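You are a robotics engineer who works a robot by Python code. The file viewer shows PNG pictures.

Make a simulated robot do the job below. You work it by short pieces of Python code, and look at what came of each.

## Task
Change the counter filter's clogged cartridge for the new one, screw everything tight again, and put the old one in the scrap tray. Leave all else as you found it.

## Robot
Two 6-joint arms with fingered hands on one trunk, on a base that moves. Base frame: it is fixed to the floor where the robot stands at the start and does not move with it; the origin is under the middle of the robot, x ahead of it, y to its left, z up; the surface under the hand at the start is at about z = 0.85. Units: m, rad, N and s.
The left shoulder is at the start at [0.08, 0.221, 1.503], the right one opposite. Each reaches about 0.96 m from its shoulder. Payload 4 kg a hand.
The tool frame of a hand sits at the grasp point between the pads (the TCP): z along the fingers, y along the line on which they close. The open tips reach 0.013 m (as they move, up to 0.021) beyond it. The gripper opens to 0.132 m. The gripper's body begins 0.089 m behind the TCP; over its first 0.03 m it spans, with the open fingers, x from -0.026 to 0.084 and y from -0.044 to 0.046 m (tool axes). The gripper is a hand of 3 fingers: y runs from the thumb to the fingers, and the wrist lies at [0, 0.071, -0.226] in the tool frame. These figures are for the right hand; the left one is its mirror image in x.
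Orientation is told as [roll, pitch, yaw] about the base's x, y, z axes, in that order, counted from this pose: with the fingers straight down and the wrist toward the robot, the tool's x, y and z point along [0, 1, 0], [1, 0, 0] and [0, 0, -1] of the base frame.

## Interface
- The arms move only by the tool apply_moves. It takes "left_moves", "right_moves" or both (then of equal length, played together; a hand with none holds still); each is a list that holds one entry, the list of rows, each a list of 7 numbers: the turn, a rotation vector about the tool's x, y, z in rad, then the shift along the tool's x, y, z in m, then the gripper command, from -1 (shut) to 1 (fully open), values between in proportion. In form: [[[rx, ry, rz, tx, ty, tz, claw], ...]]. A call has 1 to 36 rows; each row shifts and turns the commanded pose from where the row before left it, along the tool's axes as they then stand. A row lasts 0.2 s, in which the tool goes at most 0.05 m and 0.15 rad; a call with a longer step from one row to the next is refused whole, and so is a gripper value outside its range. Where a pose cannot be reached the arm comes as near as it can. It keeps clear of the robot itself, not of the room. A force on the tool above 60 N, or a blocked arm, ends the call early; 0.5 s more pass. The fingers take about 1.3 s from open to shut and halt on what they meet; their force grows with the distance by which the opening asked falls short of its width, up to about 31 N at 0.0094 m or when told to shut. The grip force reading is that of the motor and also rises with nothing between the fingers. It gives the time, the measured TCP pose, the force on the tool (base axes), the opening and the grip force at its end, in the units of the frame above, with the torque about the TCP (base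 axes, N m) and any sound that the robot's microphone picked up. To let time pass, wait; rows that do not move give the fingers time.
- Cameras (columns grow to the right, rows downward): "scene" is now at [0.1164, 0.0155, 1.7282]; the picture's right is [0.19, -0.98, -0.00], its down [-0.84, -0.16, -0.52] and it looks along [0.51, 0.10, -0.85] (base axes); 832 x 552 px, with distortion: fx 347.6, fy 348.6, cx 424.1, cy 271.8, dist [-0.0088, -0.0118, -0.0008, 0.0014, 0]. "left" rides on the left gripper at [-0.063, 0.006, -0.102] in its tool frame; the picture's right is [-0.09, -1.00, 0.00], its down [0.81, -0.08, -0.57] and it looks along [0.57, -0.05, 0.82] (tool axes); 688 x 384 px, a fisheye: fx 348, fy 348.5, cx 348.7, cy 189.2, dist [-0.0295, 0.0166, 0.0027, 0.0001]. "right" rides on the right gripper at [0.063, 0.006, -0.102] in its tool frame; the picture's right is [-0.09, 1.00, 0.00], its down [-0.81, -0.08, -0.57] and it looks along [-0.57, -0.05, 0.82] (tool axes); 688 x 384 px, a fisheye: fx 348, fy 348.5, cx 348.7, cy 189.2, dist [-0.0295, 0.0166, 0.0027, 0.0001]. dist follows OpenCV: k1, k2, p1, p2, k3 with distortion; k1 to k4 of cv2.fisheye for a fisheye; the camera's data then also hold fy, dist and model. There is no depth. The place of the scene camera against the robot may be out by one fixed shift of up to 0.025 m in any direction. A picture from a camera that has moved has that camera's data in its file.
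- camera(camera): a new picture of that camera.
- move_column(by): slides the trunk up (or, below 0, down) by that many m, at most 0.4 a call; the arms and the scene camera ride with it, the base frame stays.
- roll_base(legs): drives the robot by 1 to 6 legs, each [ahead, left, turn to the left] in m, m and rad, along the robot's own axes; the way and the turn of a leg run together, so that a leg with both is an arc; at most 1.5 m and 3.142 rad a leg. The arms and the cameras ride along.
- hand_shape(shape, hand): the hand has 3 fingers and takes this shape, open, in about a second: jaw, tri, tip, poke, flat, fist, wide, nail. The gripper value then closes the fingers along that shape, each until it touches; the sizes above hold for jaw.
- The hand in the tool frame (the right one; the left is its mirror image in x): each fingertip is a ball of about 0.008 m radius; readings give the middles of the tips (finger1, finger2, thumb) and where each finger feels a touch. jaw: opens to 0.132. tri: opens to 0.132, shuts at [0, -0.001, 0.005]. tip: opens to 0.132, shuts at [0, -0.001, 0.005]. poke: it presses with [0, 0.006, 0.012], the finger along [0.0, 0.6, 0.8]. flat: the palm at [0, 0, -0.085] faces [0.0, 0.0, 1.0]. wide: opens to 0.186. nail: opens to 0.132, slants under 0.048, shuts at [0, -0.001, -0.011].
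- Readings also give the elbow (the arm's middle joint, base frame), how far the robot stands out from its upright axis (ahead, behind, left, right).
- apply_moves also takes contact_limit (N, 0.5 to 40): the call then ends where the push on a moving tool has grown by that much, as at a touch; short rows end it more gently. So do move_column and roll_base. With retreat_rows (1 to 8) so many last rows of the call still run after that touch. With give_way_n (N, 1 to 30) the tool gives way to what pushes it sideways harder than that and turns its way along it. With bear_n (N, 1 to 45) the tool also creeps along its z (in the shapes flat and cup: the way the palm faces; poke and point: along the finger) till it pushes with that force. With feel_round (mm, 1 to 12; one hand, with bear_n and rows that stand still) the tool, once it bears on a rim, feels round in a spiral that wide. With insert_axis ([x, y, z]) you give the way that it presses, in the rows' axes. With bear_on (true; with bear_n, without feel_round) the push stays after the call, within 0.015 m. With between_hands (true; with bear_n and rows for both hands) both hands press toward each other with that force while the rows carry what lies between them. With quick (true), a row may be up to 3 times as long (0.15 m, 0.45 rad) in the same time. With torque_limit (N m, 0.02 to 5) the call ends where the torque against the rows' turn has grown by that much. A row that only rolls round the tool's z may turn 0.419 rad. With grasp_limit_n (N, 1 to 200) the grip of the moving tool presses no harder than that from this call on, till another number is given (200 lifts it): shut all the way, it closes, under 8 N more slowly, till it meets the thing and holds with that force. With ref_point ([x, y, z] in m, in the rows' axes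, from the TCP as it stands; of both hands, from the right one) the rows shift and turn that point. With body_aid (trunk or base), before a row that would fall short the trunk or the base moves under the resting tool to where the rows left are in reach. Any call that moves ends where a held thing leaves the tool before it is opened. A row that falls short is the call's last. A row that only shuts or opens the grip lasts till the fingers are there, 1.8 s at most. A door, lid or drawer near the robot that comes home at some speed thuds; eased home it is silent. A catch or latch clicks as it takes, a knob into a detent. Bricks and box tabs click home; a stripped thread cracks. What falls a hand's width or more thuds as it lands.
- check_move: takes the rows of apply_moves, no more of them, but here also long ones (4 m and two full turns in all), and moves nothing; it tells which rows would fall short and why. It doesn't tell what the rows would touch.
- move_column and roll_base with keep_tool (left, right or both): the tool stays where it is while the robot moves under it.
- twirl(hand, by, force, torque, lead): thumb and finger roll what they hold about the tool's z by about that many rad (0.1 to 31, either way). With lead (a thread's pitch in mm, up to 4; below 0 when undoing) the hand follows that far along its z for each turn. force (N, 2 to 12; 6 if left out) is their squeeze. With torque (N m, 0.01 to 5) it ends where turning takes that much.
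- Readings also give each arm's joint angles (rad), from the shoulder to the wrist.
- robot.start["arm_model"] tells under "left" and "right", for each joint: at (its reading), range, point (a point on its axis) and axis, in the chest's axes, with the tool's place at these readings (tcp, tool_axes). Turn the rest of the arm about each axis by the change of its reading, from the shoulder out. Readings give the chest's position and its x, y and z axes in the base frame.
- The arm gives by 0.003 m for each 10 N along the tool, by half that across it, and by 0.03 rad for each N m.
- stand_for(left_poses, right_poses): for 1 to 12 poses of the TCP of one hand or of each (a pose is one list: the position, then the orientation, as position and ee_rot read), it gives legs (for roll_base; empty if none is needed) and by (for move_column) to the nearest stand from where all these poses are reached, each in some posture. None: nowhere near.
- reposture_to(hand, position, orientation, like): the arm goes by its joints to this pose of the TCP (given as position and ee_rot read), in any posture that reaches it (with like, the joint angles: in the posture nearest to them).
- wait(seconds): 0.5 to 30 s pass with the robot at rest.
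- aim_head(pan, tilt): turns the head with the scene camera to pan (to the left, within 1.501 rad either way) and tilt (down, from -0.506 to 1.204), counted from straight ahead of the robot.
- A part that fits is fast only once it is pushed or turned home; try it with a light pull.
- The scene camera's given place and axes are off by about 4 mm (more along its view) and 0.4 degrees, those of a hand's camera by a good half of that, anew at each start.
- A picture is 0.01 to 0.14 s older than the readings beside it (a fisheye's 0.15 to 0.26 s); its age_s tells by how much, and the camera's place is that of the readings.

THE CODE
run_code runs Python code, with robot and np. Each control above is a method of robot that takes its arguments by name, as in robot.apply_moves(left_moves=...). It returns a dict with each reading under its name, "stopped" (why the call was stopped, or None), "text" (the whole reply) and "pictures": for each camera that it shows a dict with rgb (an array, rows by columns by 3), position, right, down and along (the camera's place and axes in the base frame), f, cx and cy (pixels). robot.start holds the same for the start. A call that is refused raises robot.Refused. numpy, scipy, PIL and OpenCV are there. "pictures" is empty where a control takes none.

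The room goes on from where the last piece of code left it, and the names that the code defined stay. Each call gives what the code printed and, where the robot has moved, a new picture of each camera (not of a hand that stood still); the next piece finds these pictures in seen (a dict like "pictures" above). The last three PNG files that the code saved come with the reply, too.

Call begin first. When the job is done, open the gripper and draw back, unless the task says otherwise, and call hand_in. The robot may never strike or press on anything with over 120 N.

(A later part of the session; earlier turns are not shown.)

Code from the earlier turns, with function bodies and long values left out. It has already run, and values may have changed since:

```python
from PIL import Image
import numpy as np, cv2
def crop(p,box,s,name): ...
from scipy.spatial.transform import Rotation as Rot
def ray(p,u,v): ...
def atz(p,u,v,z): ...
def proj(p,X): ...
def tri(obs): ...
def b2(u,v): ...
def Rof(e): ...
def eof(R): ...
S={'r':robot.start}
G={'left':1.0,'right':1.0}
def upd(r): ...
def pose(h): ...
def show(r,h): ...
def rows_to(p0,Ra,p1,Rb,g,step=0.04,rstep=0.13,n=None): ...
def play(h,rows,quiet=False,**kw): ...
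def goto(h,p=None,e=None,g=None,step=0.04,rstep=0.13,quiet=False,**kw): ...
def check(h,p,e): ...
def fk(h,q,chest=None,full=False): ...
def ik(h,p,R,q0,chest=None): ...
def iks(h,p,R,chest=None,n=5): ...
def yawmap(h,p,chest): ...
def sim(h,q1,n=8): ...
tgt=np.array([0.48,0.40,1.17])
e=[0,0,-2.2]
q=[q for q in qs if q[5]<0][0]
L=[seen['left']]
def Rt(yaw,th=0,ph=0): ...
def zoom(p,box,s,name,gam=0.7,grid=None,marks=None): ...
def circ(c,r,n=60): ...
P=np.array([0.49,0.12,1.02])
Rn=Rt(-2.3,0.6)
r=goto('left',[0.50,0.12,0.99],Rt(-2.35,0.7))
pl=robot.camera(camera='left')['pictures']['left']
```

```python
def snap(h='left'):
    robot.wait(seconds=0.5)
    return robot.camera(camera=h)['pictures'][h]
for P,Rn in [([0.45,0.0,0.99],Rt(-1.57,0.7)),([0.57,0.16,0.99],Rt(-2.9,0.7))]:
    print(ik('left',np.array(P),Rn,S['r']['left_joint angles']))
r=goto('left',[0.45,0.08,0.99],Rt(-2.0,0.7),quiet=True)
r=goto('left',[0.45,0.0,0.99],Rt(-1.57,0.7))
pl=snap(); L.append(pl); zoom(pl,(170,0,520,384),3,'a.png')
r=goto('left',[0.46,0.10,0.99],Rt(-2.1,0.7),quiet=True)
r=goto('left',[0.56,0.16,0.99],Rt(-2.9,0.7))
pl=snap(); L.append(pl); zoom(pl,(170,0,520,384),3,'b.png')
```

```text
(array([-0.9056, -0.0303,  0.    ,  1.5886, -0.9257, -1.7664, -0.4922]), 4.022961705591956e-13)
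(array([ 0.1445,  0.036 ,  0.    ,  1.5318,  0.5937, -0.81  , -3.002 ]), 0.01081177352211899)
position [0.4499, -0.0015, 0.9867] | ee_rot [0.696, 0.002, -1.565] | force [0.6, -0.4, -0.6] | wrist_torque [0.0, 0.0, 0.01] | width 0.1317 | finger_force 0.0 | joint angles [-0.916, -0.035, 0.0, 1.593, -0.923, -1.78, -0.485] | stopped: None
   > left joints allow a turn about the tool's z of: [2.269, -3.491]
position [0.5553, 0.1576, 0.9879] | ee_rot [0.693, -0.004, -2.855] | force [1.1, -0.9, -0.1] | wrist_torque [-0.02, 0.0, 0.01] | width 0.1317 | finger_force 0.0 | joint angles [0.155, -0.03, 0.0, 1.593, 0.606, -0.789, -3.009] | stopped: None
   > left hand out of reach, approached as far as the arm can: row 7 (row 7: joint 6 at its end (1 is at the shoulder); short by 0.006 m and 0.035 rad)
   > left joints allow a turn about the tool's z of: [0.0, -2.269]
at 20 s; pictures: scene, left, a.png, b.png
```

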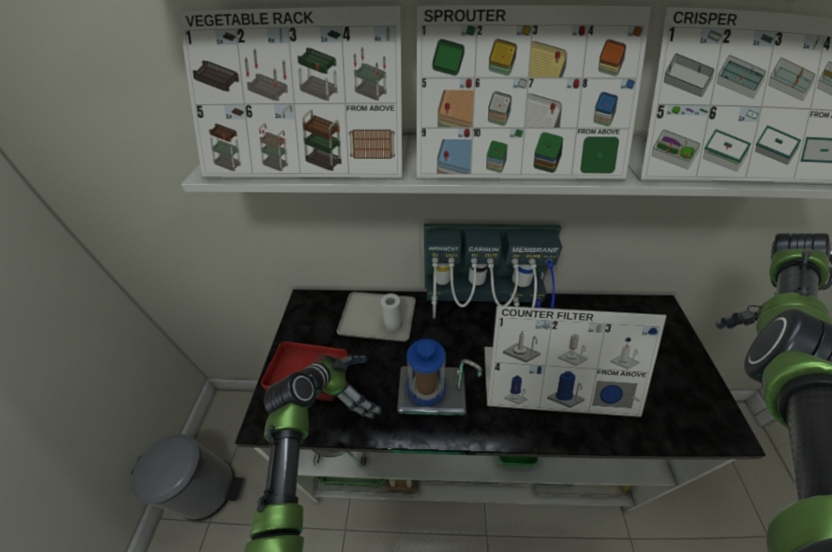

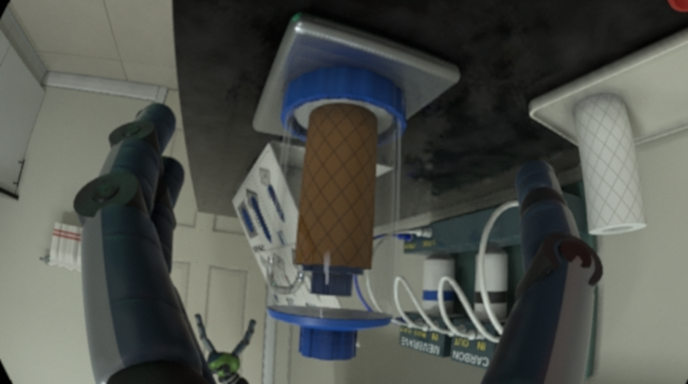

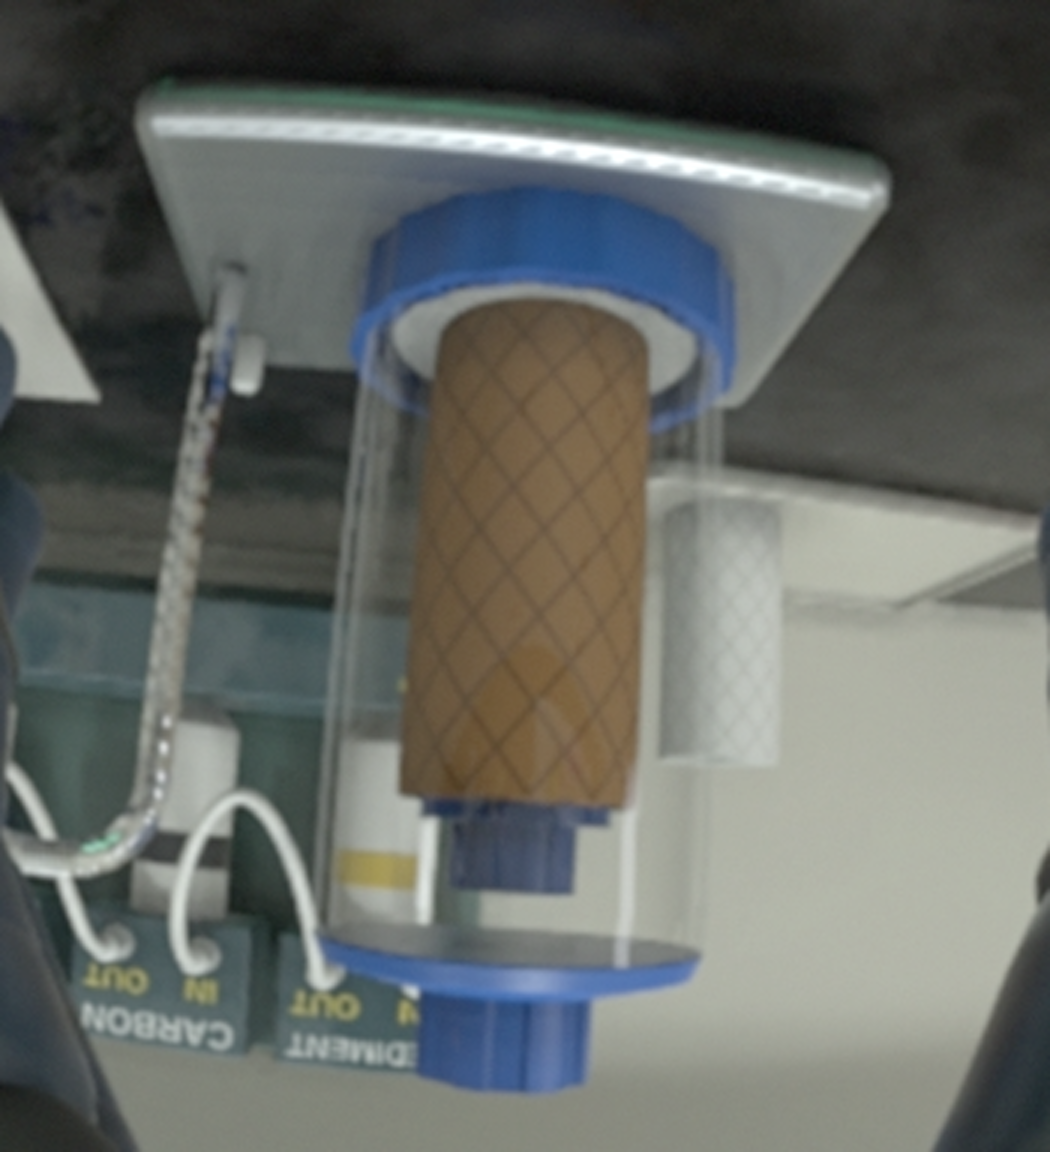

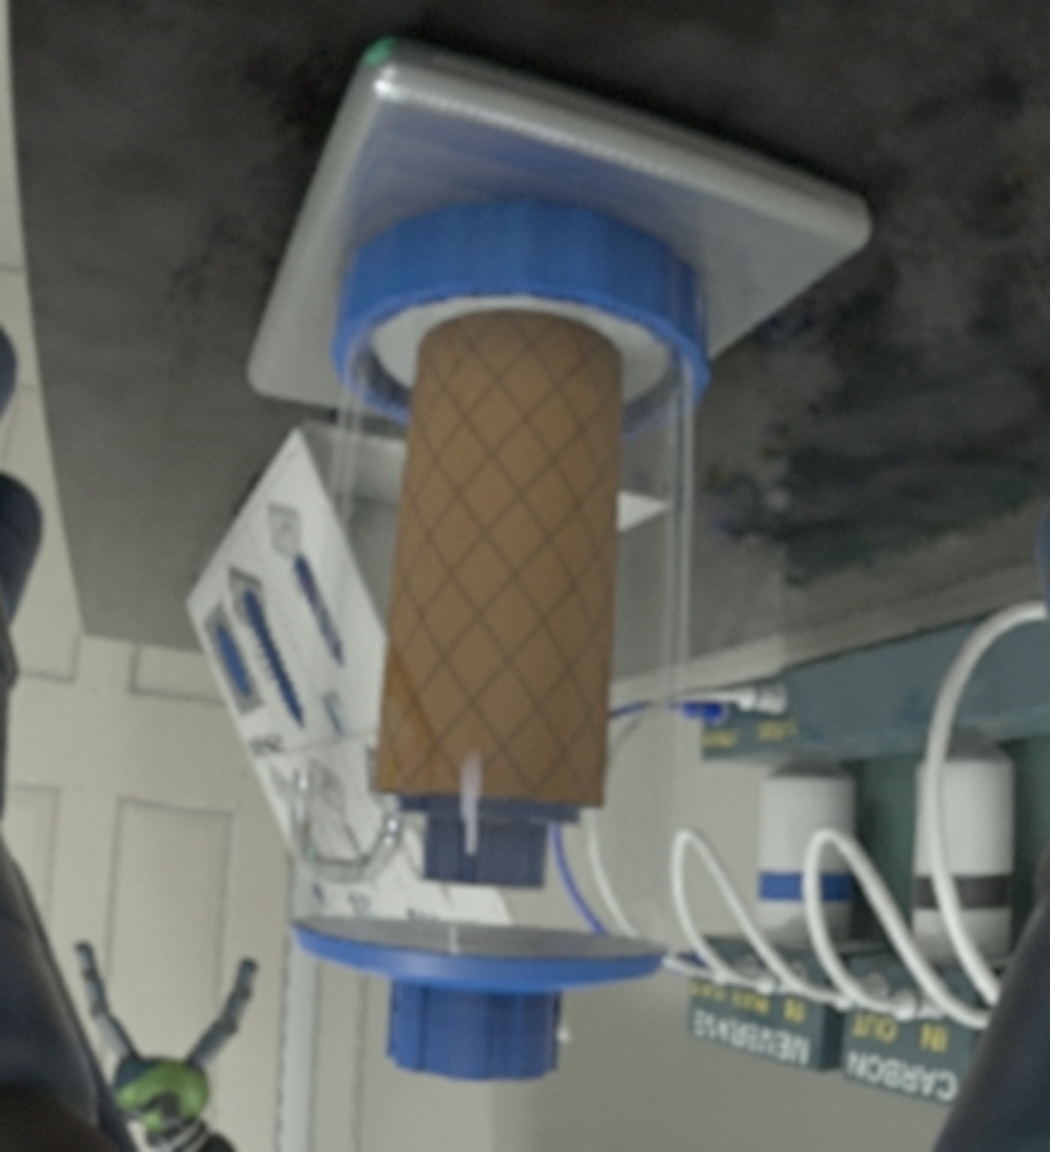

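```python
def z3(X,Y): return (170+(X+.5)/3-.5,(Y+.5)/3-.5)
def fitpair(views,pairs,conv=z3):
    # midpoint ray + half-angle
    A=np.zeros((3,3));b=np.zeros(3);info=[]
    for p,(a,c) in zip(views,pairs):
        o,d1=ray(p,*conv(*a));_,d2=ray(p,*conv(*c));d=d1+d2;d/=np.linalg.norm(d)
        M=np.eye(3)-np.outer(d,d);A+=M;b+=M@o;info.append((o,M,np.arccos(d1@d2)/2))
    X=np.linalg.solve(A,b)
    return X,np.array([np.linalg.norm(M@(X-o)) for o,M,h in info]),np.array([2*np.linalg.norm(X-o)*np.sin(h) for o,M,h in info])
V=L[1:4]
print([v['position'] for v in V])
for n,pr in {'carttop':[((343,780),(578,797)),((400,794),(632,808)),((376,790),(604,806))],
 'flange':[((362,803),(555,819)),((422,813),(608,825)),((398,812),(580,822))],
 'nuttop':[((392,876),(517,884)),((452,889),(573,894)),((424,880),(544,887))],
 'cap':[((255,915),(648,950)),((318,935),(700,958)),((292,925),(665,958))],
 'knobtop':[((357,1062),(528,1070)),((416,1075),(586,1085)),((388,1060),(556,1070))],
 'cartbot':[((387,335),(597,355)),((438,345),(649,362)),((418,355),(622,372))],
 'ringtop':[((301,335),(686,365)),((351,345),(737,380)),((334,350),(709,382))]}.items():
    print(n,*fitpair(V,pr))
print('plateFL',tri([(V[0],*z3(568,48)),(V[1],*z3(872,190)),(V[2],*z3(386,88))]))
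print('spout top',tri([(V[0],*z3(175,855)),(V[1],*z3(55,860)),(V[2],*z3(340,870))]))
print('new top',fitpair([L[0],V[1],V[2]],[((473,290),(514,279)),(z3(660,760),z3(778,764)),((588,232),(646,226))],conv=lambda a,b:(a,b)))
```

```text
[array([0.4133, 0.1965, 1.024 ]), array([ 0.3351, -0.0065,  1.024 ]), array([0.5175, 0.2673, 1.0247])]
carttop [0.6006 0.0075 1.0127] [0.0001 0.0003 0.0004] [0.0596 0.0587 0.0593]
flange [0.6006 0.0075 1.0177] [0.0008 0.0002 0.0006] [0.0489 0.0471 0.0472]
nuttop [0.6003 0.0079 1.0355] [0.0006 0.0004 0.001 ] [0.0315 0.0304 0.031 ]
cap [0.6    0.0079 1.051 ] [0.0003 0.0002 0.    ] [0.0985 0.0955 0.0959]
knobtop [0.6001 0.0076 1.0849] [0.0004 0.0009 0.0012] [0.0432 0.0429 0.0435]
cartbot [0.6002 0.0075 0.8885] [0.0006 0.0003 0.0003] [0.0599 0.06   0.0594]
ringtop [0.6007 0.0081 0.8897] [0.0004 0.0006 0.001 ] [0.109  0.1095 0.1085]
plateFL (array([0.5383, 0.0845, 0.8642]), [0.0005577097552526457, 0.0015459484755286133, 0.001265477011274636])
spout top (array([ 0.5831, -0.1056,  1.039 ]), [0.0011391945645465513, 0.0005107900054579624, 0.00133209955221191])
new top (array([0.8342, 0.1183, 0.9784]), array([0.001 , 0.0005, 0.001 ]), array([0.0564, 0.0583, 0.0598]))
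at 20 s; pictures: none, as the robot has not moved
```

```python
AX=np.array([0.6004,0.0077])
r=goto('left',[0.52,0.16,1.14],Rt(-2.5,0.0))
def grip(h,g,quiet=False,**kw):
    return play(h,[[0,0,0,0,0,0,g]],quiet,**kw)
for sh in ['tri','tip','jaw']:
    upd(robot.hand_shape(shape=sh,hand='left'))
    for g in [0.4,0.0,-0.35,-0.55]:
        r=grip('left',g,quiet=True); print(sh,g,r['left_width'],r['left_fingertips'])
    if sh!='jaw':
        Image.fromarray(robot.camera(camera='left')['pictures']['left']['rgb']).save(sh+'.png')
```

```text
position [0.516, 0.1603, 1.1416] | ee_rot [0.009, 0.004, -2.499] | force [0.6, -0.6, 0.2] | wrist_torque [-0.02, 0.01, -0.01] | width 0.1317 | finger_force 0.2 | joint angles [-0.257, 0.115, 0.0, 2.04, -0.527, -1.651, -2.417] | stopped: None
   > left joints allow a turn about the tool's z of: [0.524, -0.698]
tri 0.4 0.0904 [[-0.0119, 0.0539, 0.0053], [0.0128, 0.0538, 0.0051], [-0.0003, -0.0551, 0.0036]]
tri 0.0 0.0655 [[-0.0119, 0.0409, 0.0051], [0.0122, 0.0417, 0.0054], [0.0, -0.042, 0.0033]]
tri -0.35 0.042 [[-0.0119, 0.0296, 0.0054], [0.0113, 0.0285, 0.0043], [-0.0005, -0.0303, 0.0038]]
tri -0.55 0.0278 [[-0.0125, 0.0208, 0.0031], [0.0131, 0.0207, 0.0043], [0.0001, -0.0205, 0.0032]]
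tip 0.4 0.0935 [[-0.0119, 0.054, 0.0053], [0.012, 0.054, 0.005], [-0.0002, -0.0551, 0.0031]]
tip 0.0 0.065 [[-0.0116, 0.041, 0.0049], [0.0123, 0.0411, 0.0047], [-0.0006, -0.0425, 0.0037]]
tip -0.35 0.0429 [[-0.0121, 0.0289, 0.0047], [0.0117, 0.0293, 0.0053], [0.0002, -0.0296, 0.0043]]
tip -0.55 0.0279 [[-0.0123, 0.0223, 0.0059], [0.0118, 0.0223, 0.0061], [0.0002, -0.0229, 0.004]]
jaw 0.4 0.0922 [[-0.0117, 0.054, 0.0063], [0.0114, 0.0538, 0.0059], [-0.0001, -0.0529, 0.0039]]
jaw 0.0 0.0651 [[-0.012, 0.0392, 0.005], [0.0118, 0.0415, 0.005], [-0.0006, -0.0422, 0.0031]]
jaw -0.35 0.0425 [[-0.0122, 0.0287, 0.005], [0.0118, 0.0286, 0.0047], [-0.0004, -0.0296, 0.0043]]
jaw -0.55 0.0281 [[-0.012, 0.0202, 0.0036], [0.0115, 0.0208, 0.0035], [-0.0002, -0.0198, 0.0026]]
at 40 s; pictures: scene, left, tri.png, tip.png
```

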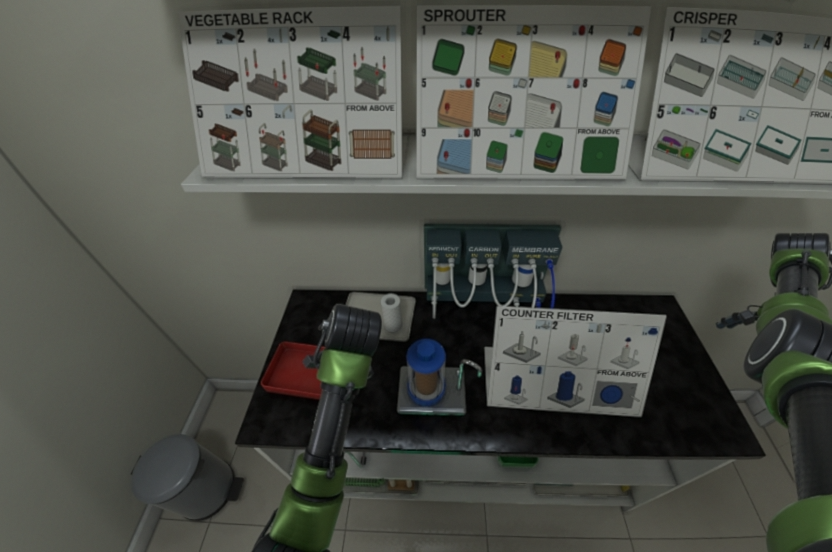

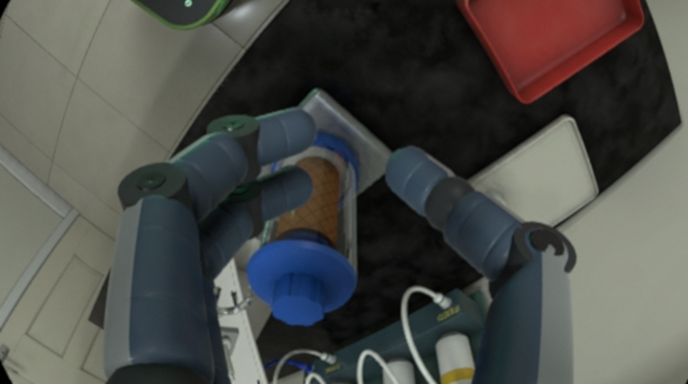

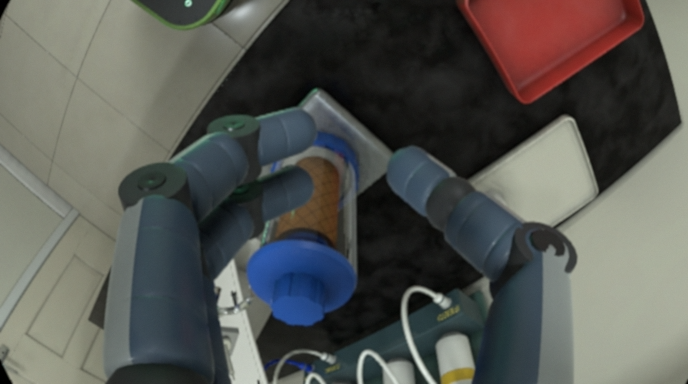

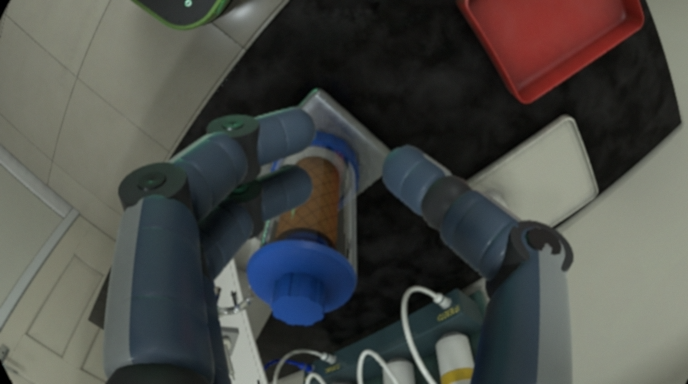

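```python
def fine(h,p,R,tol=0.0006,n=3,g=None,**kw):
    for i in range(n):
        r=goto(h,p,R,g=g,quiet=True,**kw)
        if r['stopped']: break
        pa,Ra=pose(h)
        RR=Rof(R) if np.ndim(R)==1 else R
        if np.linalg.norm(pa-p)<tol and np.linalg.norm(Rot.from_matrix(Ra.T@RR).as_rotvec())<0.006: break
    show(r,h); return r
def gw(w): return float(np.clip(2*w/0.132-1,-1,1))
r=goto('left',[AX[0],AX[1],1.14],Rt(-3.0),g=gw(0.072),quiet=True)
r=fine('left',np.r_[AX,1.115],Rt(-3.0))
pl=snap()
zoom(pl,(170,0,520,384),3,'a.png',marks=[circ([*AX,1.085],0.0215),circ([*AX,1.058],0.048),circ([*AX,0.89],0.0545)])
```

```text
position [0.6015, 0.0069, 1.1143] | ee_rot [-0.002, 0.001, -2.996] | force [-0.6, 0.2, 0.6] | wrist_torque [-0.03, 0.03, -0.01] | width 0.0724 | finger_force 0.1 | joint angles [-0.461, 0.363, 0.0, 1.611, -0.384, -1.381, -2.58] | stopped: None
   > left joints allow a turn about the tool's z of: [0.349, -1.222]
at 44 s; pictures: scene, left, a.png
```

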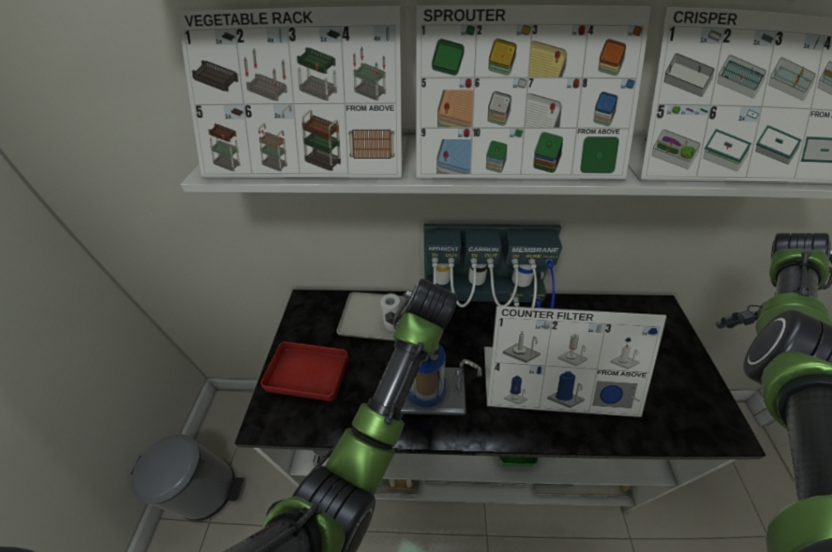

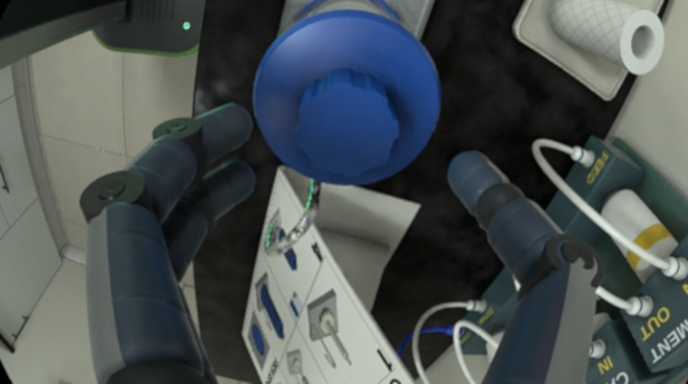

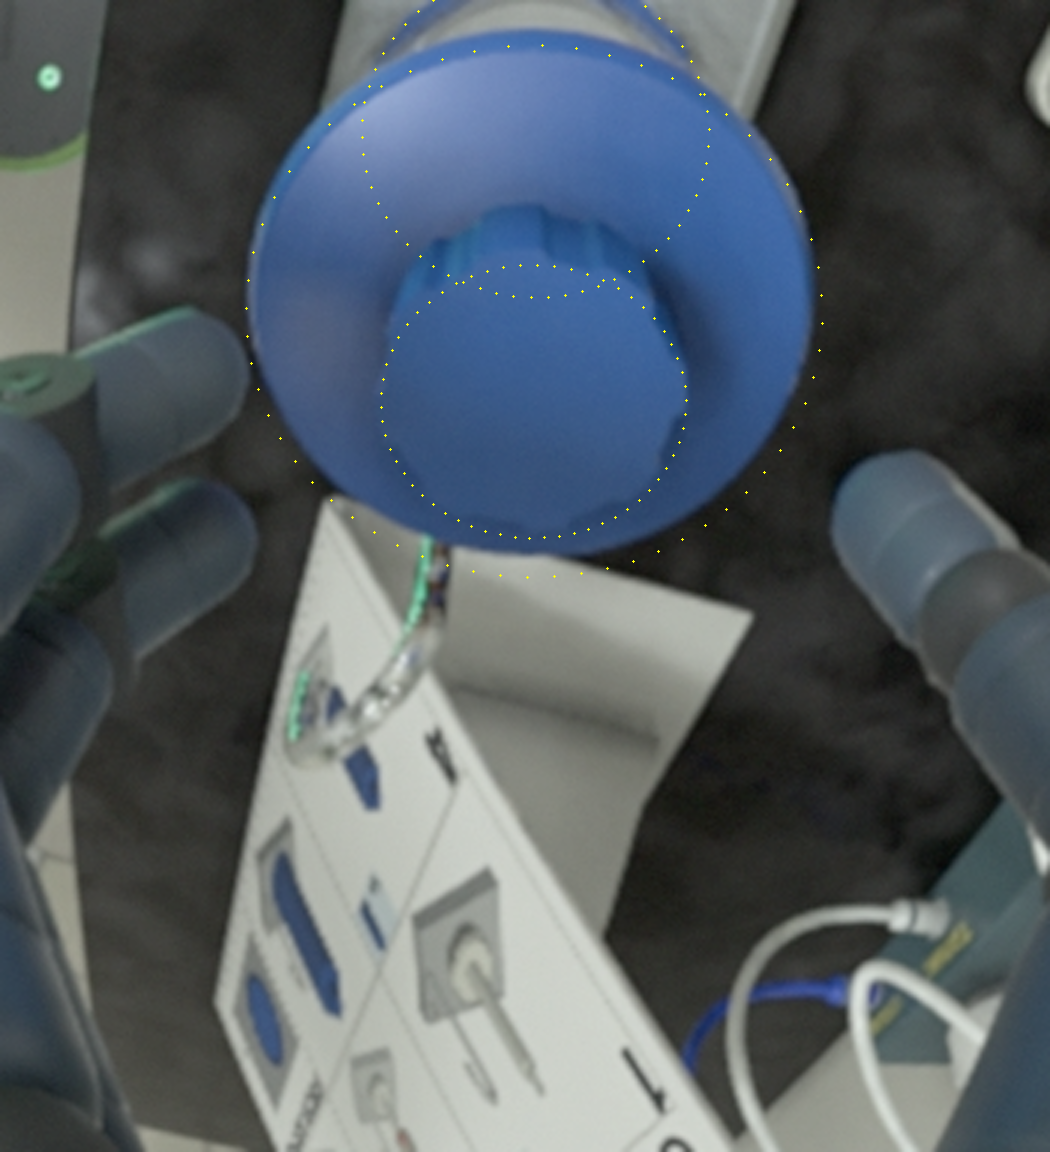

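```python
pS0=seen['scene']
r=goto('left',np.r_[AX,1.11],Rt(-3.25),quiet=True)
r=goto('left',np.r_[AX,1.078],Rt(-3.25),step=0.01,contact_limit=6)
r=fine('left',np.r_[AX,1.078],Rt(-3.25),n=1)
r=grip('left',-1); print(r['text'])
r=upd(robot.wait(seconds=0.6)); show(r,'left')
```

```text
position [0.599, 0.009, 1.0795] | ee_rot [0.001, -0.002, 3.032] | force [-0.5, -0.7, 0.1] | wrist_torque [0.0, 0.04, 0.01] | width 0.0724 | finger_force 0.1 | joint angles [-0.426, 0.316, 0.0, 1.574, -0.211, -1.222, -2.822] | stopped: None
   > left joints allow a turn about the tool's z of: [0.175, -1.571]
position [0.6015, 0.0067, 1.0779] | ee_rot [0.0, 0.005, 3.033] | force [-0.3, 0.4, 0.4] | wrist_torque [-0.02, -0.01, -0.02] | width 0.0724 | finger_force 0.1 | joint angles [-0.429, 0.316, 0.0, 1.567, -0.218, -1.21, -2.817] | stopped: None
   > left joints allow a turn about the tool's z of: [0.175, -1.745]
position [0.6017, 0.0056, 1.0764] | ee_rot [0.001, 0.003, 3.031] | force [2.1, -0.6, -2.1] | mean force [0.04, -0.18, -0.17] | wrist_torque [0.0, 0.03, -0.01] | width 0.0357 | finger_force 31.3 | touch [[-0.0101, 0.0229, 0.0053], [0.009, 0.0233, 0.0043], [-0.0009, -0.0191, 0.0045]] | joint angles [-0.429, 0.318, 0.0, 1.564, -0.218, -1.21, -2.817] | stopped: None
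   > left joints allow a turn about the tool's z of: [0.175, -1.571]
clock: 50.5
left_position: [0.6017, 0.0056, 1.0764]
left_ee_rot: [0.001, 0.003, 3.031]
left_force: [2.1, -0.6, -2.1]
left_mean force: [0.04, -0.18, -0.17]
left_wrist_torque: [0.0, 0.03, -0.01]
left_width: 0.0357
left_finger_force: 31.3
left_shape: jaw
left_fingertips: [[-0.0118, 0.0265, 0.0059], [0.012, 0.0269, 0.0054], [0.0004, -0.0241, 0.0037]]
left_touch: [[-0.0101, 0.0229, 0.0053], [0.009, 0.0233, 0.0043], [-0.0009, -0.0191, 0.0045]]
left_joint angles: [-0.429, 0.318, 0.0, 1.564, -0.218, -1.21, -2.817]
left_elbow: [0.2179, 0.1596, 1.235]
right_position: [0.53, -0.6852, 1.1624]
right_ee_rot: [0.001, 0.003, 0.001]
right_force: [-0.8, -0.2, -0.4]
right_mean force: [0.06, 0.03, 0.03]
right_wrist_torque: [-0.01, -0.03, 0.02]
right_width: 0.1319
right_finger_force: 0.0
right_shape: jaw
right_fingertips: [[0.0118, 0.0744, 0.0053], [-0.0122, 0.0751, 0.0051], [-0.0001, -0.0753, 0.0037]]
right_joint angles: [0.728, 1.112, 0.0, 0.407, -0.496, -2.025, -0.833]
right_elbow: [0.3443, -0.453, 1.4479]
left joints allow a turn about the tool's z of: [0.175, -1.571]
trunk travel left (down, up): [-0.833, 0.007]
robot x, y, heading: [-0.0004, -0.0028, 0.0]
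stands out: [0.669, 0.29, 0.313, 0.741]
chest position: [0.0047, -0.0036, 1.5784]
chest axes: [[1.0, 0.0, -0.0036], [0.0, 1.0, 0.002], [0.0036, -0.002, 1.0]]
head pan, tilt: [0.0, 0.799]
position [0.6017, 0.0056, 1.0764] | ee_rot [0.001, 0.005, 3.031] | force [2.6, 0.8, -2.6] | mean force [1.79, -0.29, -3.03] | wrist_torque [-0.01, 0.04, -0.02] | width 0.0357 | finger_force 30.8 | touch [[-0.0097, 0.0233, 0.005], [0.0086, 0.0231, 0.005], [0.0002, -0.0192, 0.0041]] | joint angles [-0.429, 0.316, 0.0, 1.566, -0.218, -1.21, -2.817] | stopped: None
at 51 s; pictures: scene, left
```

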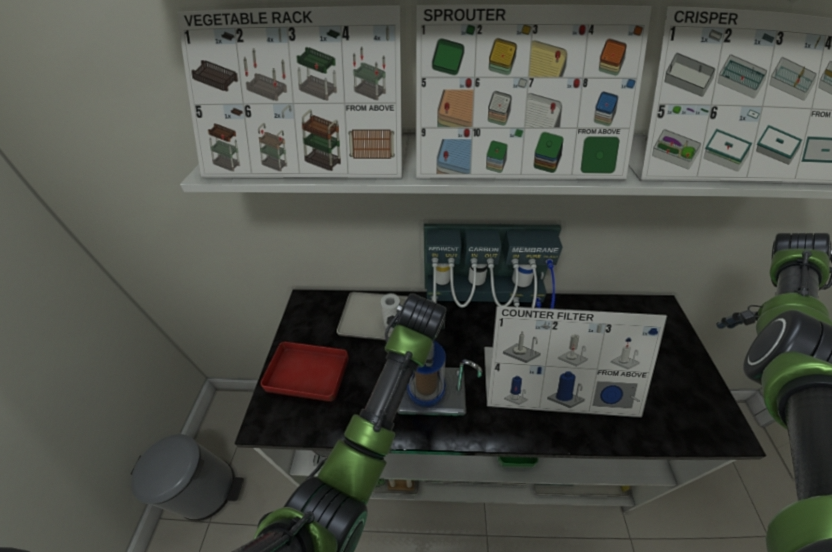

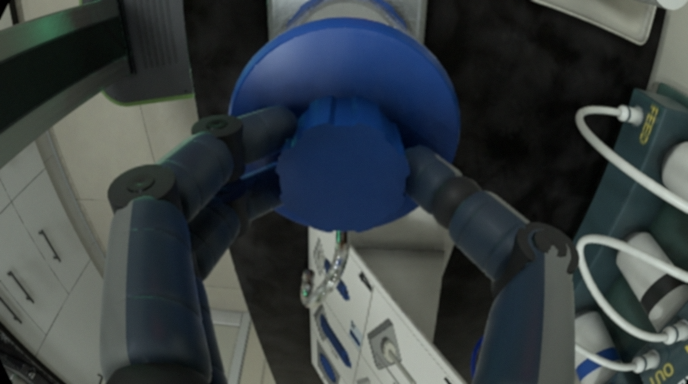

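```python
pS1=seen['scene']
def brief(r,h='left'):
    print('p',r[h+'_position'],'e',r[h+'_ee_rot'],'F',r[h+'_force'],'T',r[h+'_wrist_torque'],'w',r[h+'_width'],'ff',r[h+'_finger_force'],r['stopped'] or '',[l for l in r['text'].split('\n') if 'sound' in l or 'heard' in l or 'reach' in l])
for i in range(4):
    r=play('left',[[0,0,-0.025,0,0,0,-1]]*2,quiet=True,ref_point=[0,0.003,0],torque_limit=1.2); brief(r)
    if r['stopped']: break
ps=robot.camera(camera='scene')['pictures']['scene']
a=np.hstack([pS1['rgb'][330:430,380:500],ps['rgb'][330:430,380:500]])
Image.fromarray((255*(a/255)**.7).astype(np.uint8)).resize((1440,600),Image.BICUBIC).save('a.png')
```

```text
p [0.6018, 0.0057, 1.0765] e [0.0, 0.0, 3.071] F [0.0, 1.0, -6.7] T [0.0, 0.08, -0.46] w 0.0355 ff 31.0  []
p [0.6018, 0.0058, 1.0766] e [0.0, 0.001, 3.114] F [1.6, 1.8, -7.9] T [-0.01, 0.1, -0.44] w 0.0355 ff 30.5  []
p [0.6016, 0.006, 1.0767] e [-0.002, 0.004, -3.113] F [2.0, 2.1, -6.7] T [0.0, 0.07, -0.45] w 0.0355 ff 30.9  []
p [0.6034, 0.0072, 1.0759] e [-0.001, 0.004, -3.065] F [0.6, 1.0, -4.9] T [0.04, 0.09, -0.42] w 0.0355 ff 30.9  []
at 54 s; pictures: scene, left, a.png
```

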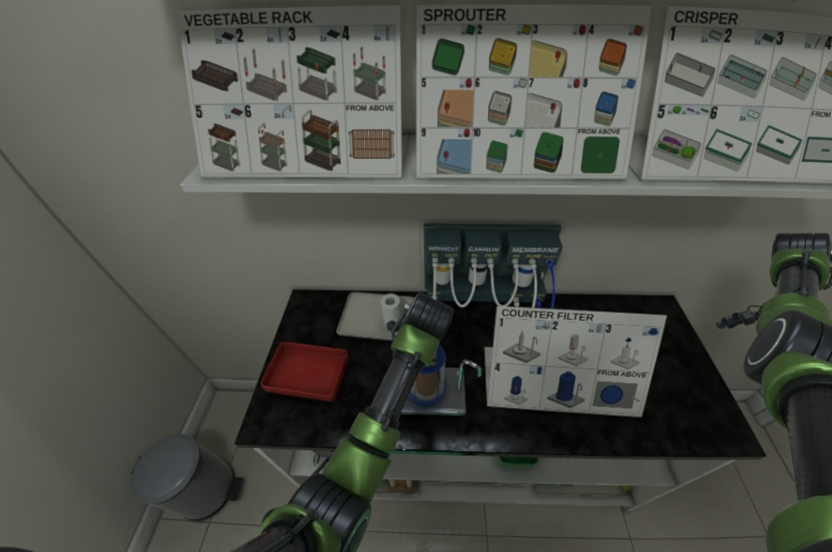

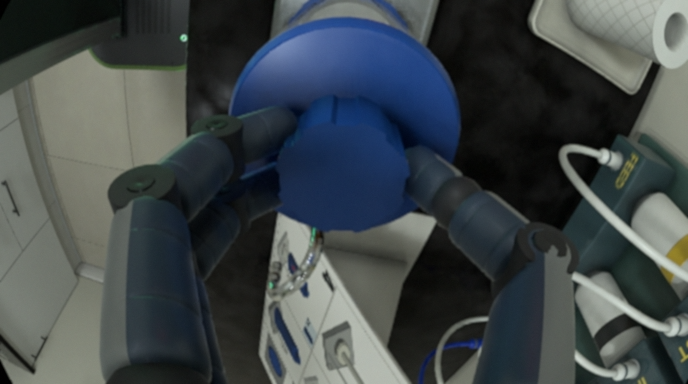

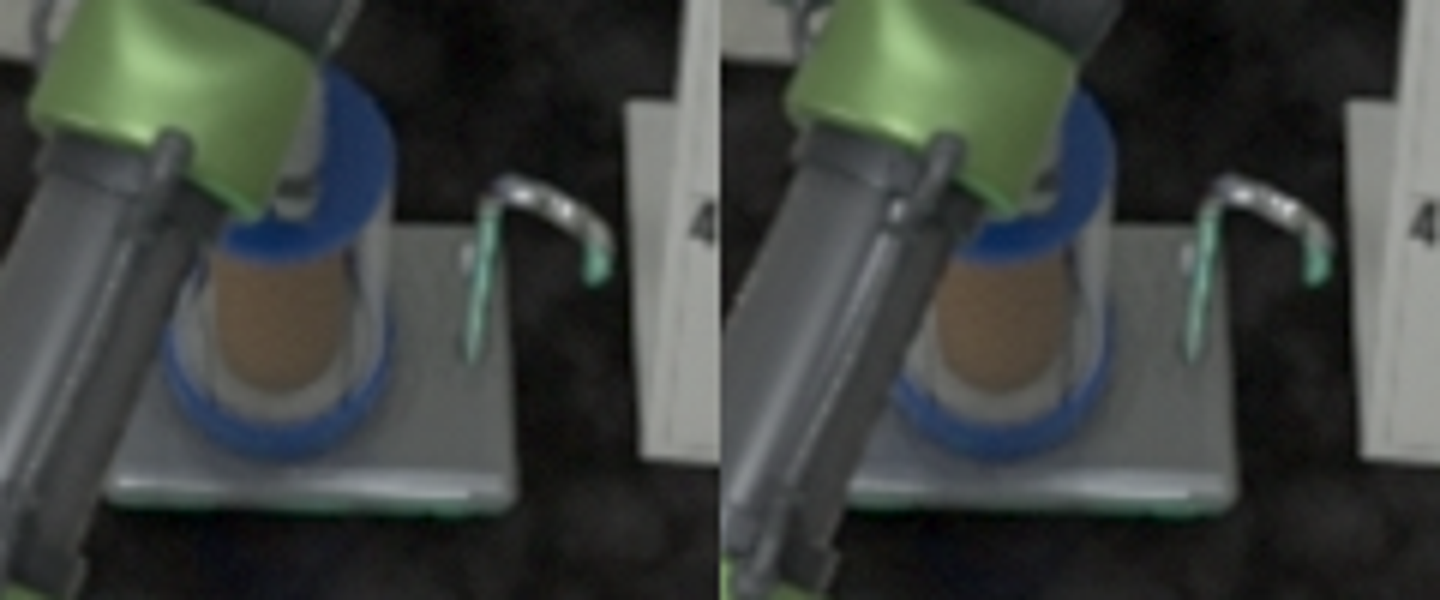

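```python
pa=snap()
for i in range(4):
    r=play('left',[[0,0,-0.03,0,0,0,-1]]*2,quiet=True,ref_point=[0,0.003,0],torque_limit=1.2); brief(r)
    if r['stopped']: break
pb=snap()
def side(ps,box,s,name,gam=.6):
    x0,y0,x1,y1=box
    a=np.hstack([p['rgb'][y0:y1,x0:x1] for p in ps])
    a=(255*(a/255)**gam).astype(np.uint8)
    Image.fromarray(cv2.resize(a,None,fx=s,fy=s,interpolation=cv2.INTER_CUBIC)).save(name)
side([pa,pb],(260,80,430,250),4,'a.png')
```

```text
p [0.6036, 0.0075, 1.0759] e [0.003, 0.0, -2.999] F [-1.7, 1.6, -4.3] T [0.01, 0.1, -0.34] w 0.0355 ff 31.0  []
p [0.6035, 0.0077, 1.076] e [0.004, 0.004, -2.938] F [-0.3, 0.5, -4.6] T [0.02, 0.1, -0.29] w 0.0355 ff 31.0  []
p [0.6002, 0.0078, 1.0769] e [0.0, 0.004, -2.873] F [2.1, 2.7, -6.8] T [-0.05, 0.06, -0.21] w 0.0355 ff 30.7  []
p [0.6003, 0.0079, 1.0767] e [-0.004, 0.003, -2.819] F [-1.9, 3.5, -4.2] T [0.0, 0.03, -0.12] w 0.0355 ff 31.0  []
at 58 s; pictures: scene, left, a.png
```

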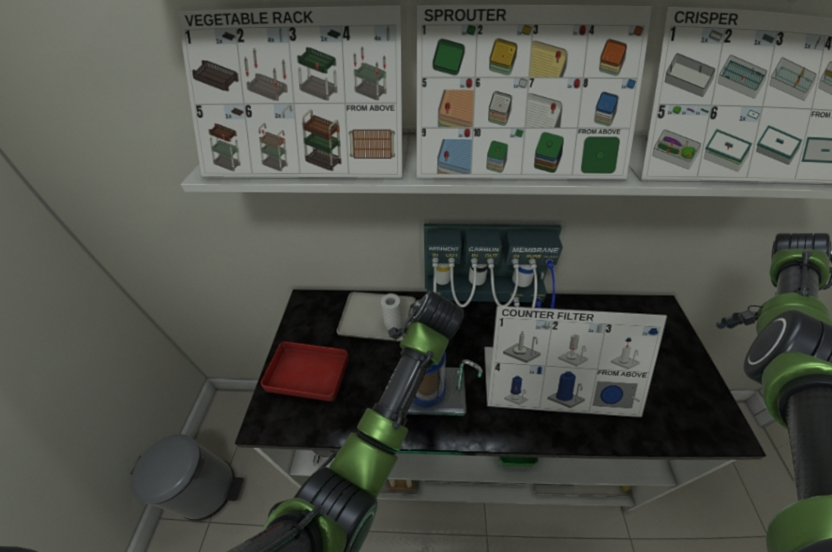

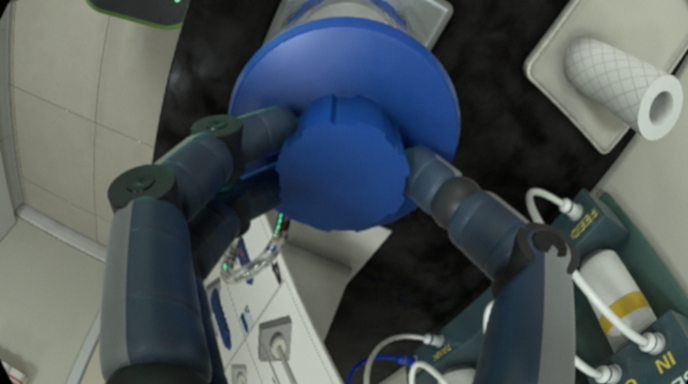

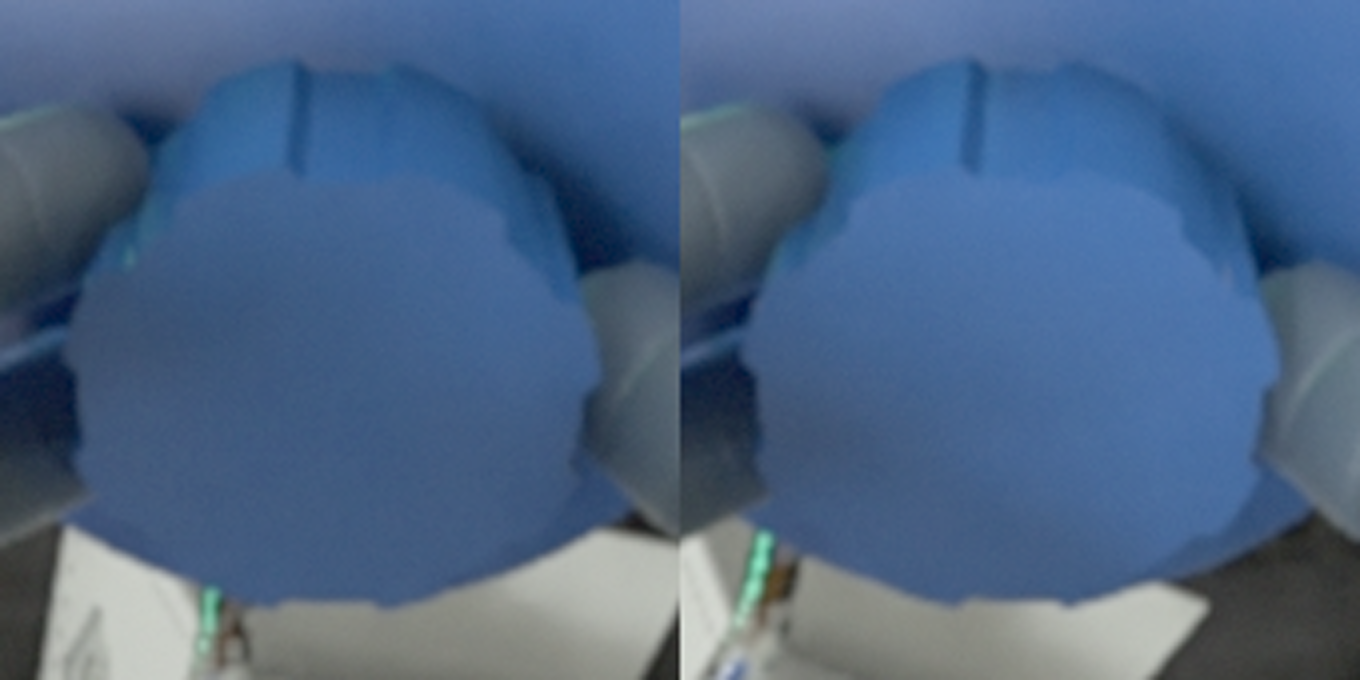

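```python
def yaw_of(h='left'):
    y=S['r'][h+'_ee_rot'][2]
    return y-2*np.pi if (h=='left' and y>1.5) else y
def turn(dyaw,h='left',ref=[0,0.003,0],rise=0.0,per=0.12,g=None,**kw):
    n=max(1,int(np.ceil(abs(dyaw)/per)))
    rows=[[0,0,-dyaw/n,0,0,-rise/n,G[h] if g is None else g]]*n
    return play(h,rows,quiet=True,ref_point=ref,**kw)
def mf(h='left',s=0.6):
    r=upd(robot.wait(seconds=s)); return np.array(r[h+'_mean force'])
def shift(d,h='left',step=0.01,quiet=True,g=None,**kw):
    pa,Ra=pose(h); d=np.array(d,float); n=max(1,int(np.ceil(np.linalg.norm(d)/step)))
    return play(h,[[0,0,0,*map(float,Ra.T@d/n),G[h] if g is None else g]]*n,quiet,**kw)
tot=yaw_of()+3.252
y0=yaw_of(); r=turn(-1.75-y0,torque_limit=0.5); brief(r); tot+=yaw_of()-y0; print(tot,mf(),r['left_joint angles'])
```

```text
p [0.5986, 0.0099, 1.0765] e [0.0, 0.001, -1.742] F [-1.5, 3.8, -5.0] T [0.0, 0.07, -0.07] w 0.0355 ff 31.1  []
1.5099999999999998 [-2.21  4.13 -4.13] [-0.508, 0.559, 0.0, 1.189, -0.705, -1.918, -1.424]
at 61 s; pictures: scene, left
```

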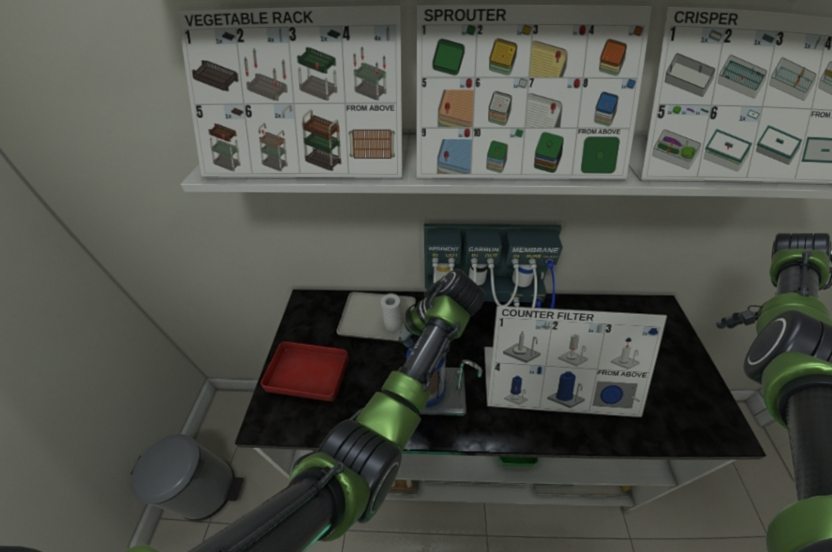

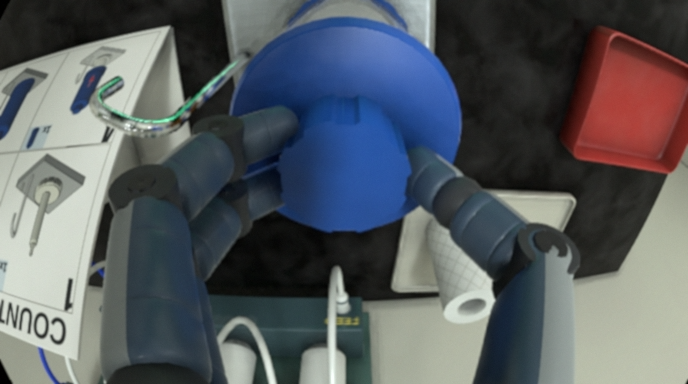

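```python
AXH=np.array([0.5992,0.0072])
def tcp_for(yaw,z,ax=None,off=0.003):
    ax=AXH if ax is None else ax
    return np.r_[ax-off*np.array([np.cos(yaw),np.sin(yaw)]),z]
def regrip(yaw,z,w=0.062,ax=None,off=0.003,**kw):
    grip('left',gw(w),quiet=True)
    goto('left',tcp_for(yaw,z,ax,off),Rt(yaw),quiet=True,rstep=0.14)
    goto('left',tcp_for(yaw,z,ax,off),Rt(yaw),quiet=True)
    return grip('left',-1,quiet=True,**kw)
def pull(d=0.003):
    z0=pose('left')[0][2]; f0=mf()
    shift([0,0,d],step=0.001); f1=mf(); z1=pose('left')[0][2]
    shift([0,0,-d],step=0.003)
    print('  pull: F',f0,'->',f1,'dz',round(z1-z0,4)); return f0,f1
for k in range(3):
    r=regrip(-3.25,1.076+tot*0.0005); brief(r)
    y0=yaw_of(); r=turn(-1.75-y0,torque_limit=0.5,rise=0.0005); brief(r); tot+=yaw_of()-y0; print('total',tot)
    f0,f1=pull()
    if f1[2]>-6: break
```

```text
p [0.6053, 0.0076, 1.0769] e [0.002, -0.007, 3.029] F [0.5, 1.3, -0.7] T [0.03, 0.1, 0.03] w 0.0371 ff 31.4  []
p [0.6006, 0.0122, 1.0776] e [-0.006, -0.004, -1.75] F [-6.4, 3.6, -1.3] T [-0.09, 0.05, -0.08] w 0.0374 ff 30.9  []
total 3.014185307179586
  pull: F [-5.85  3.62 -0.68] -> [-4.19  3.31 -5.85] dz 0.0004
at 76 s; pictures: scene
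```

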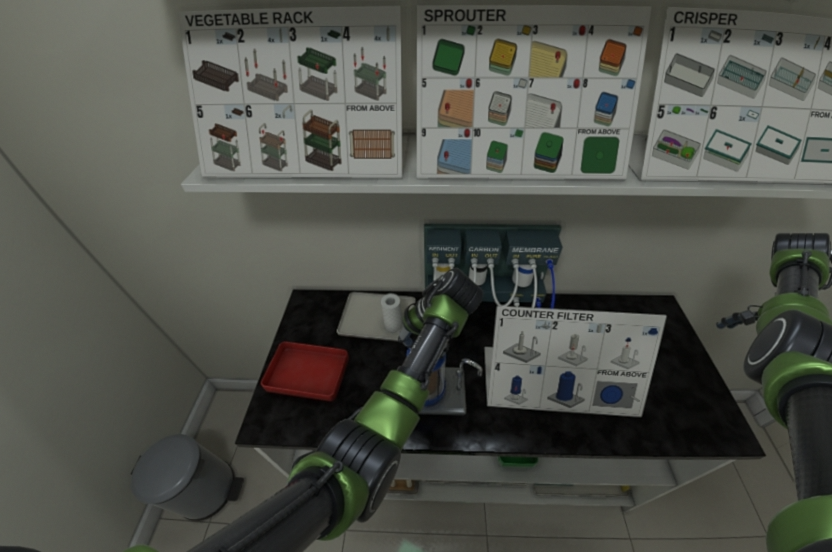

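```python
def refax(ax=None):
    ax=AXH if ax is None else ax
    p,R=pose('left'); v=R.T@(np.r_[ax,p[2]]-p); return [float(v[0]),float(v[1]),0.0]
def regrip(yaw,z,w=0.062,ax=None,off=0.003,**kw):
    grip('left',gw(w),quiet=True)
    T=tcp_for(yaw,z,ax,off)
    goto('left',T,Rt(yaw),quiet=True,rstep=0.14)
    e=T-pose('left')[0]
    if np.linalg.norm(e)>0.0015: shift(e*0.5)
    return grip('left',-1,quiet=True,**kw)
def ctr():
    r=S['r']; p,R=pose('left'); t=np.array(r['left_fingertips'])
    a,b,c=t[:,:2]; A=2*np.array([b-a,c-a]); B=np.array([b@b-a@a,c@c-a@a]); m=np.linalg.solve(A,B)
    return m,np.linalg.norm(a-m)-0.008,(p+R@np.r_[m,0])[:2]
for k in range(3):
    r=regrip(-3.25,1.076+tot*0.0005); brief(r); print('  ctr',ctr())
    y0=yaw_of(); r=turn(-1.75-y0,ref=refax(),torque_limit=0.5,rise=0.001); brief(r); tot+=yaw_of()-y0; print('total',tot,ctr())
    f0,f1=pull(0.004)
    if f1[2]>-4.5: break
```

```text
p [0.6025, 0.008, 1.077] e [0.003, 0.002, 3.04] F [0.6, -0.3, -0.3] T [0.0, 0.08, -0.03] w 0.0364 ff 30.9  []
  ctr (array([0.0005, 0.0038]), np.float64(0.01912716816252881), array([0.5987, 0.0079]))
p [0.5984, 0.0103, 1.0786] e [0.003, 0.004, -1.754] F [1.2, 3.9, -0.8] T [-0.1, -0.01, -0.06] w 0.0366 ff 30.6  []
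total 4.503370614359172 (array([0.0012, 0.0032]), np.float64(0.019389090396744423), array([0.599, 0.007]))
  pull: F [ 2.09  3.55 -0.18] -> [ 0.96  3.71 -6.09] dz 0.0004
p [0.6009, 0.0062, 1.0771] e [0.003, -0.003, 3.036] F [-1.4, 0.0, 0.6] T [0.0, 0.22, 0.01] w 0.0375 ff 30.9  []
  ctr (array([0.0004, 0.0031]), np.float64(0.019283643697415167), array([0.5978, 0.0062]))
p [0.6001, 0.0112, 1.0789] e [0.002, -0.004, -1.753] F [-5.8, 1.2, 0.6] T [-0.08, 0.01, -0.06] w 0.037 ff 30.5  []
total 5.997555921538758 (array([-0.0007,  0.0028]), np.float64(0.019045766205429044), array([0.5989, 0.0085]))
  pull: F [-5.37  1.01  0.09] -> [-2.92  0.47 -8.51] dz -0.0008
p [0.6031, 0.0066, 1.0793] e [0.003, -0.003, 3.034] F [0.8, -1.5, -0.8] T [-0.01, 0.12, -0.01] w 0.0378 ff 31.6  []
  ctr (array([0.0005, 0.004 ]), np.float64(0.018713088354366914), array([0.5991, 0.0065]))
p [0.5982, 0.0115, 1.0801] e [0.0, -0.004, -1.751] F [-3.6, -1.7, -2.8] T [-0.1, 0.05, -0.08] w 0.0379 ff 31.3  []
total 7.4957412287183445 (array([0.0011, 0.0041]), np.float64(0.01884829606525805), array([0.5985, 0.0072]))
  pull: F [-4.27 -0.45 -2.1 ] -> [-2.97 -2.81 -9.03] dz 0.0005
at 116 s; pictures: scene
```

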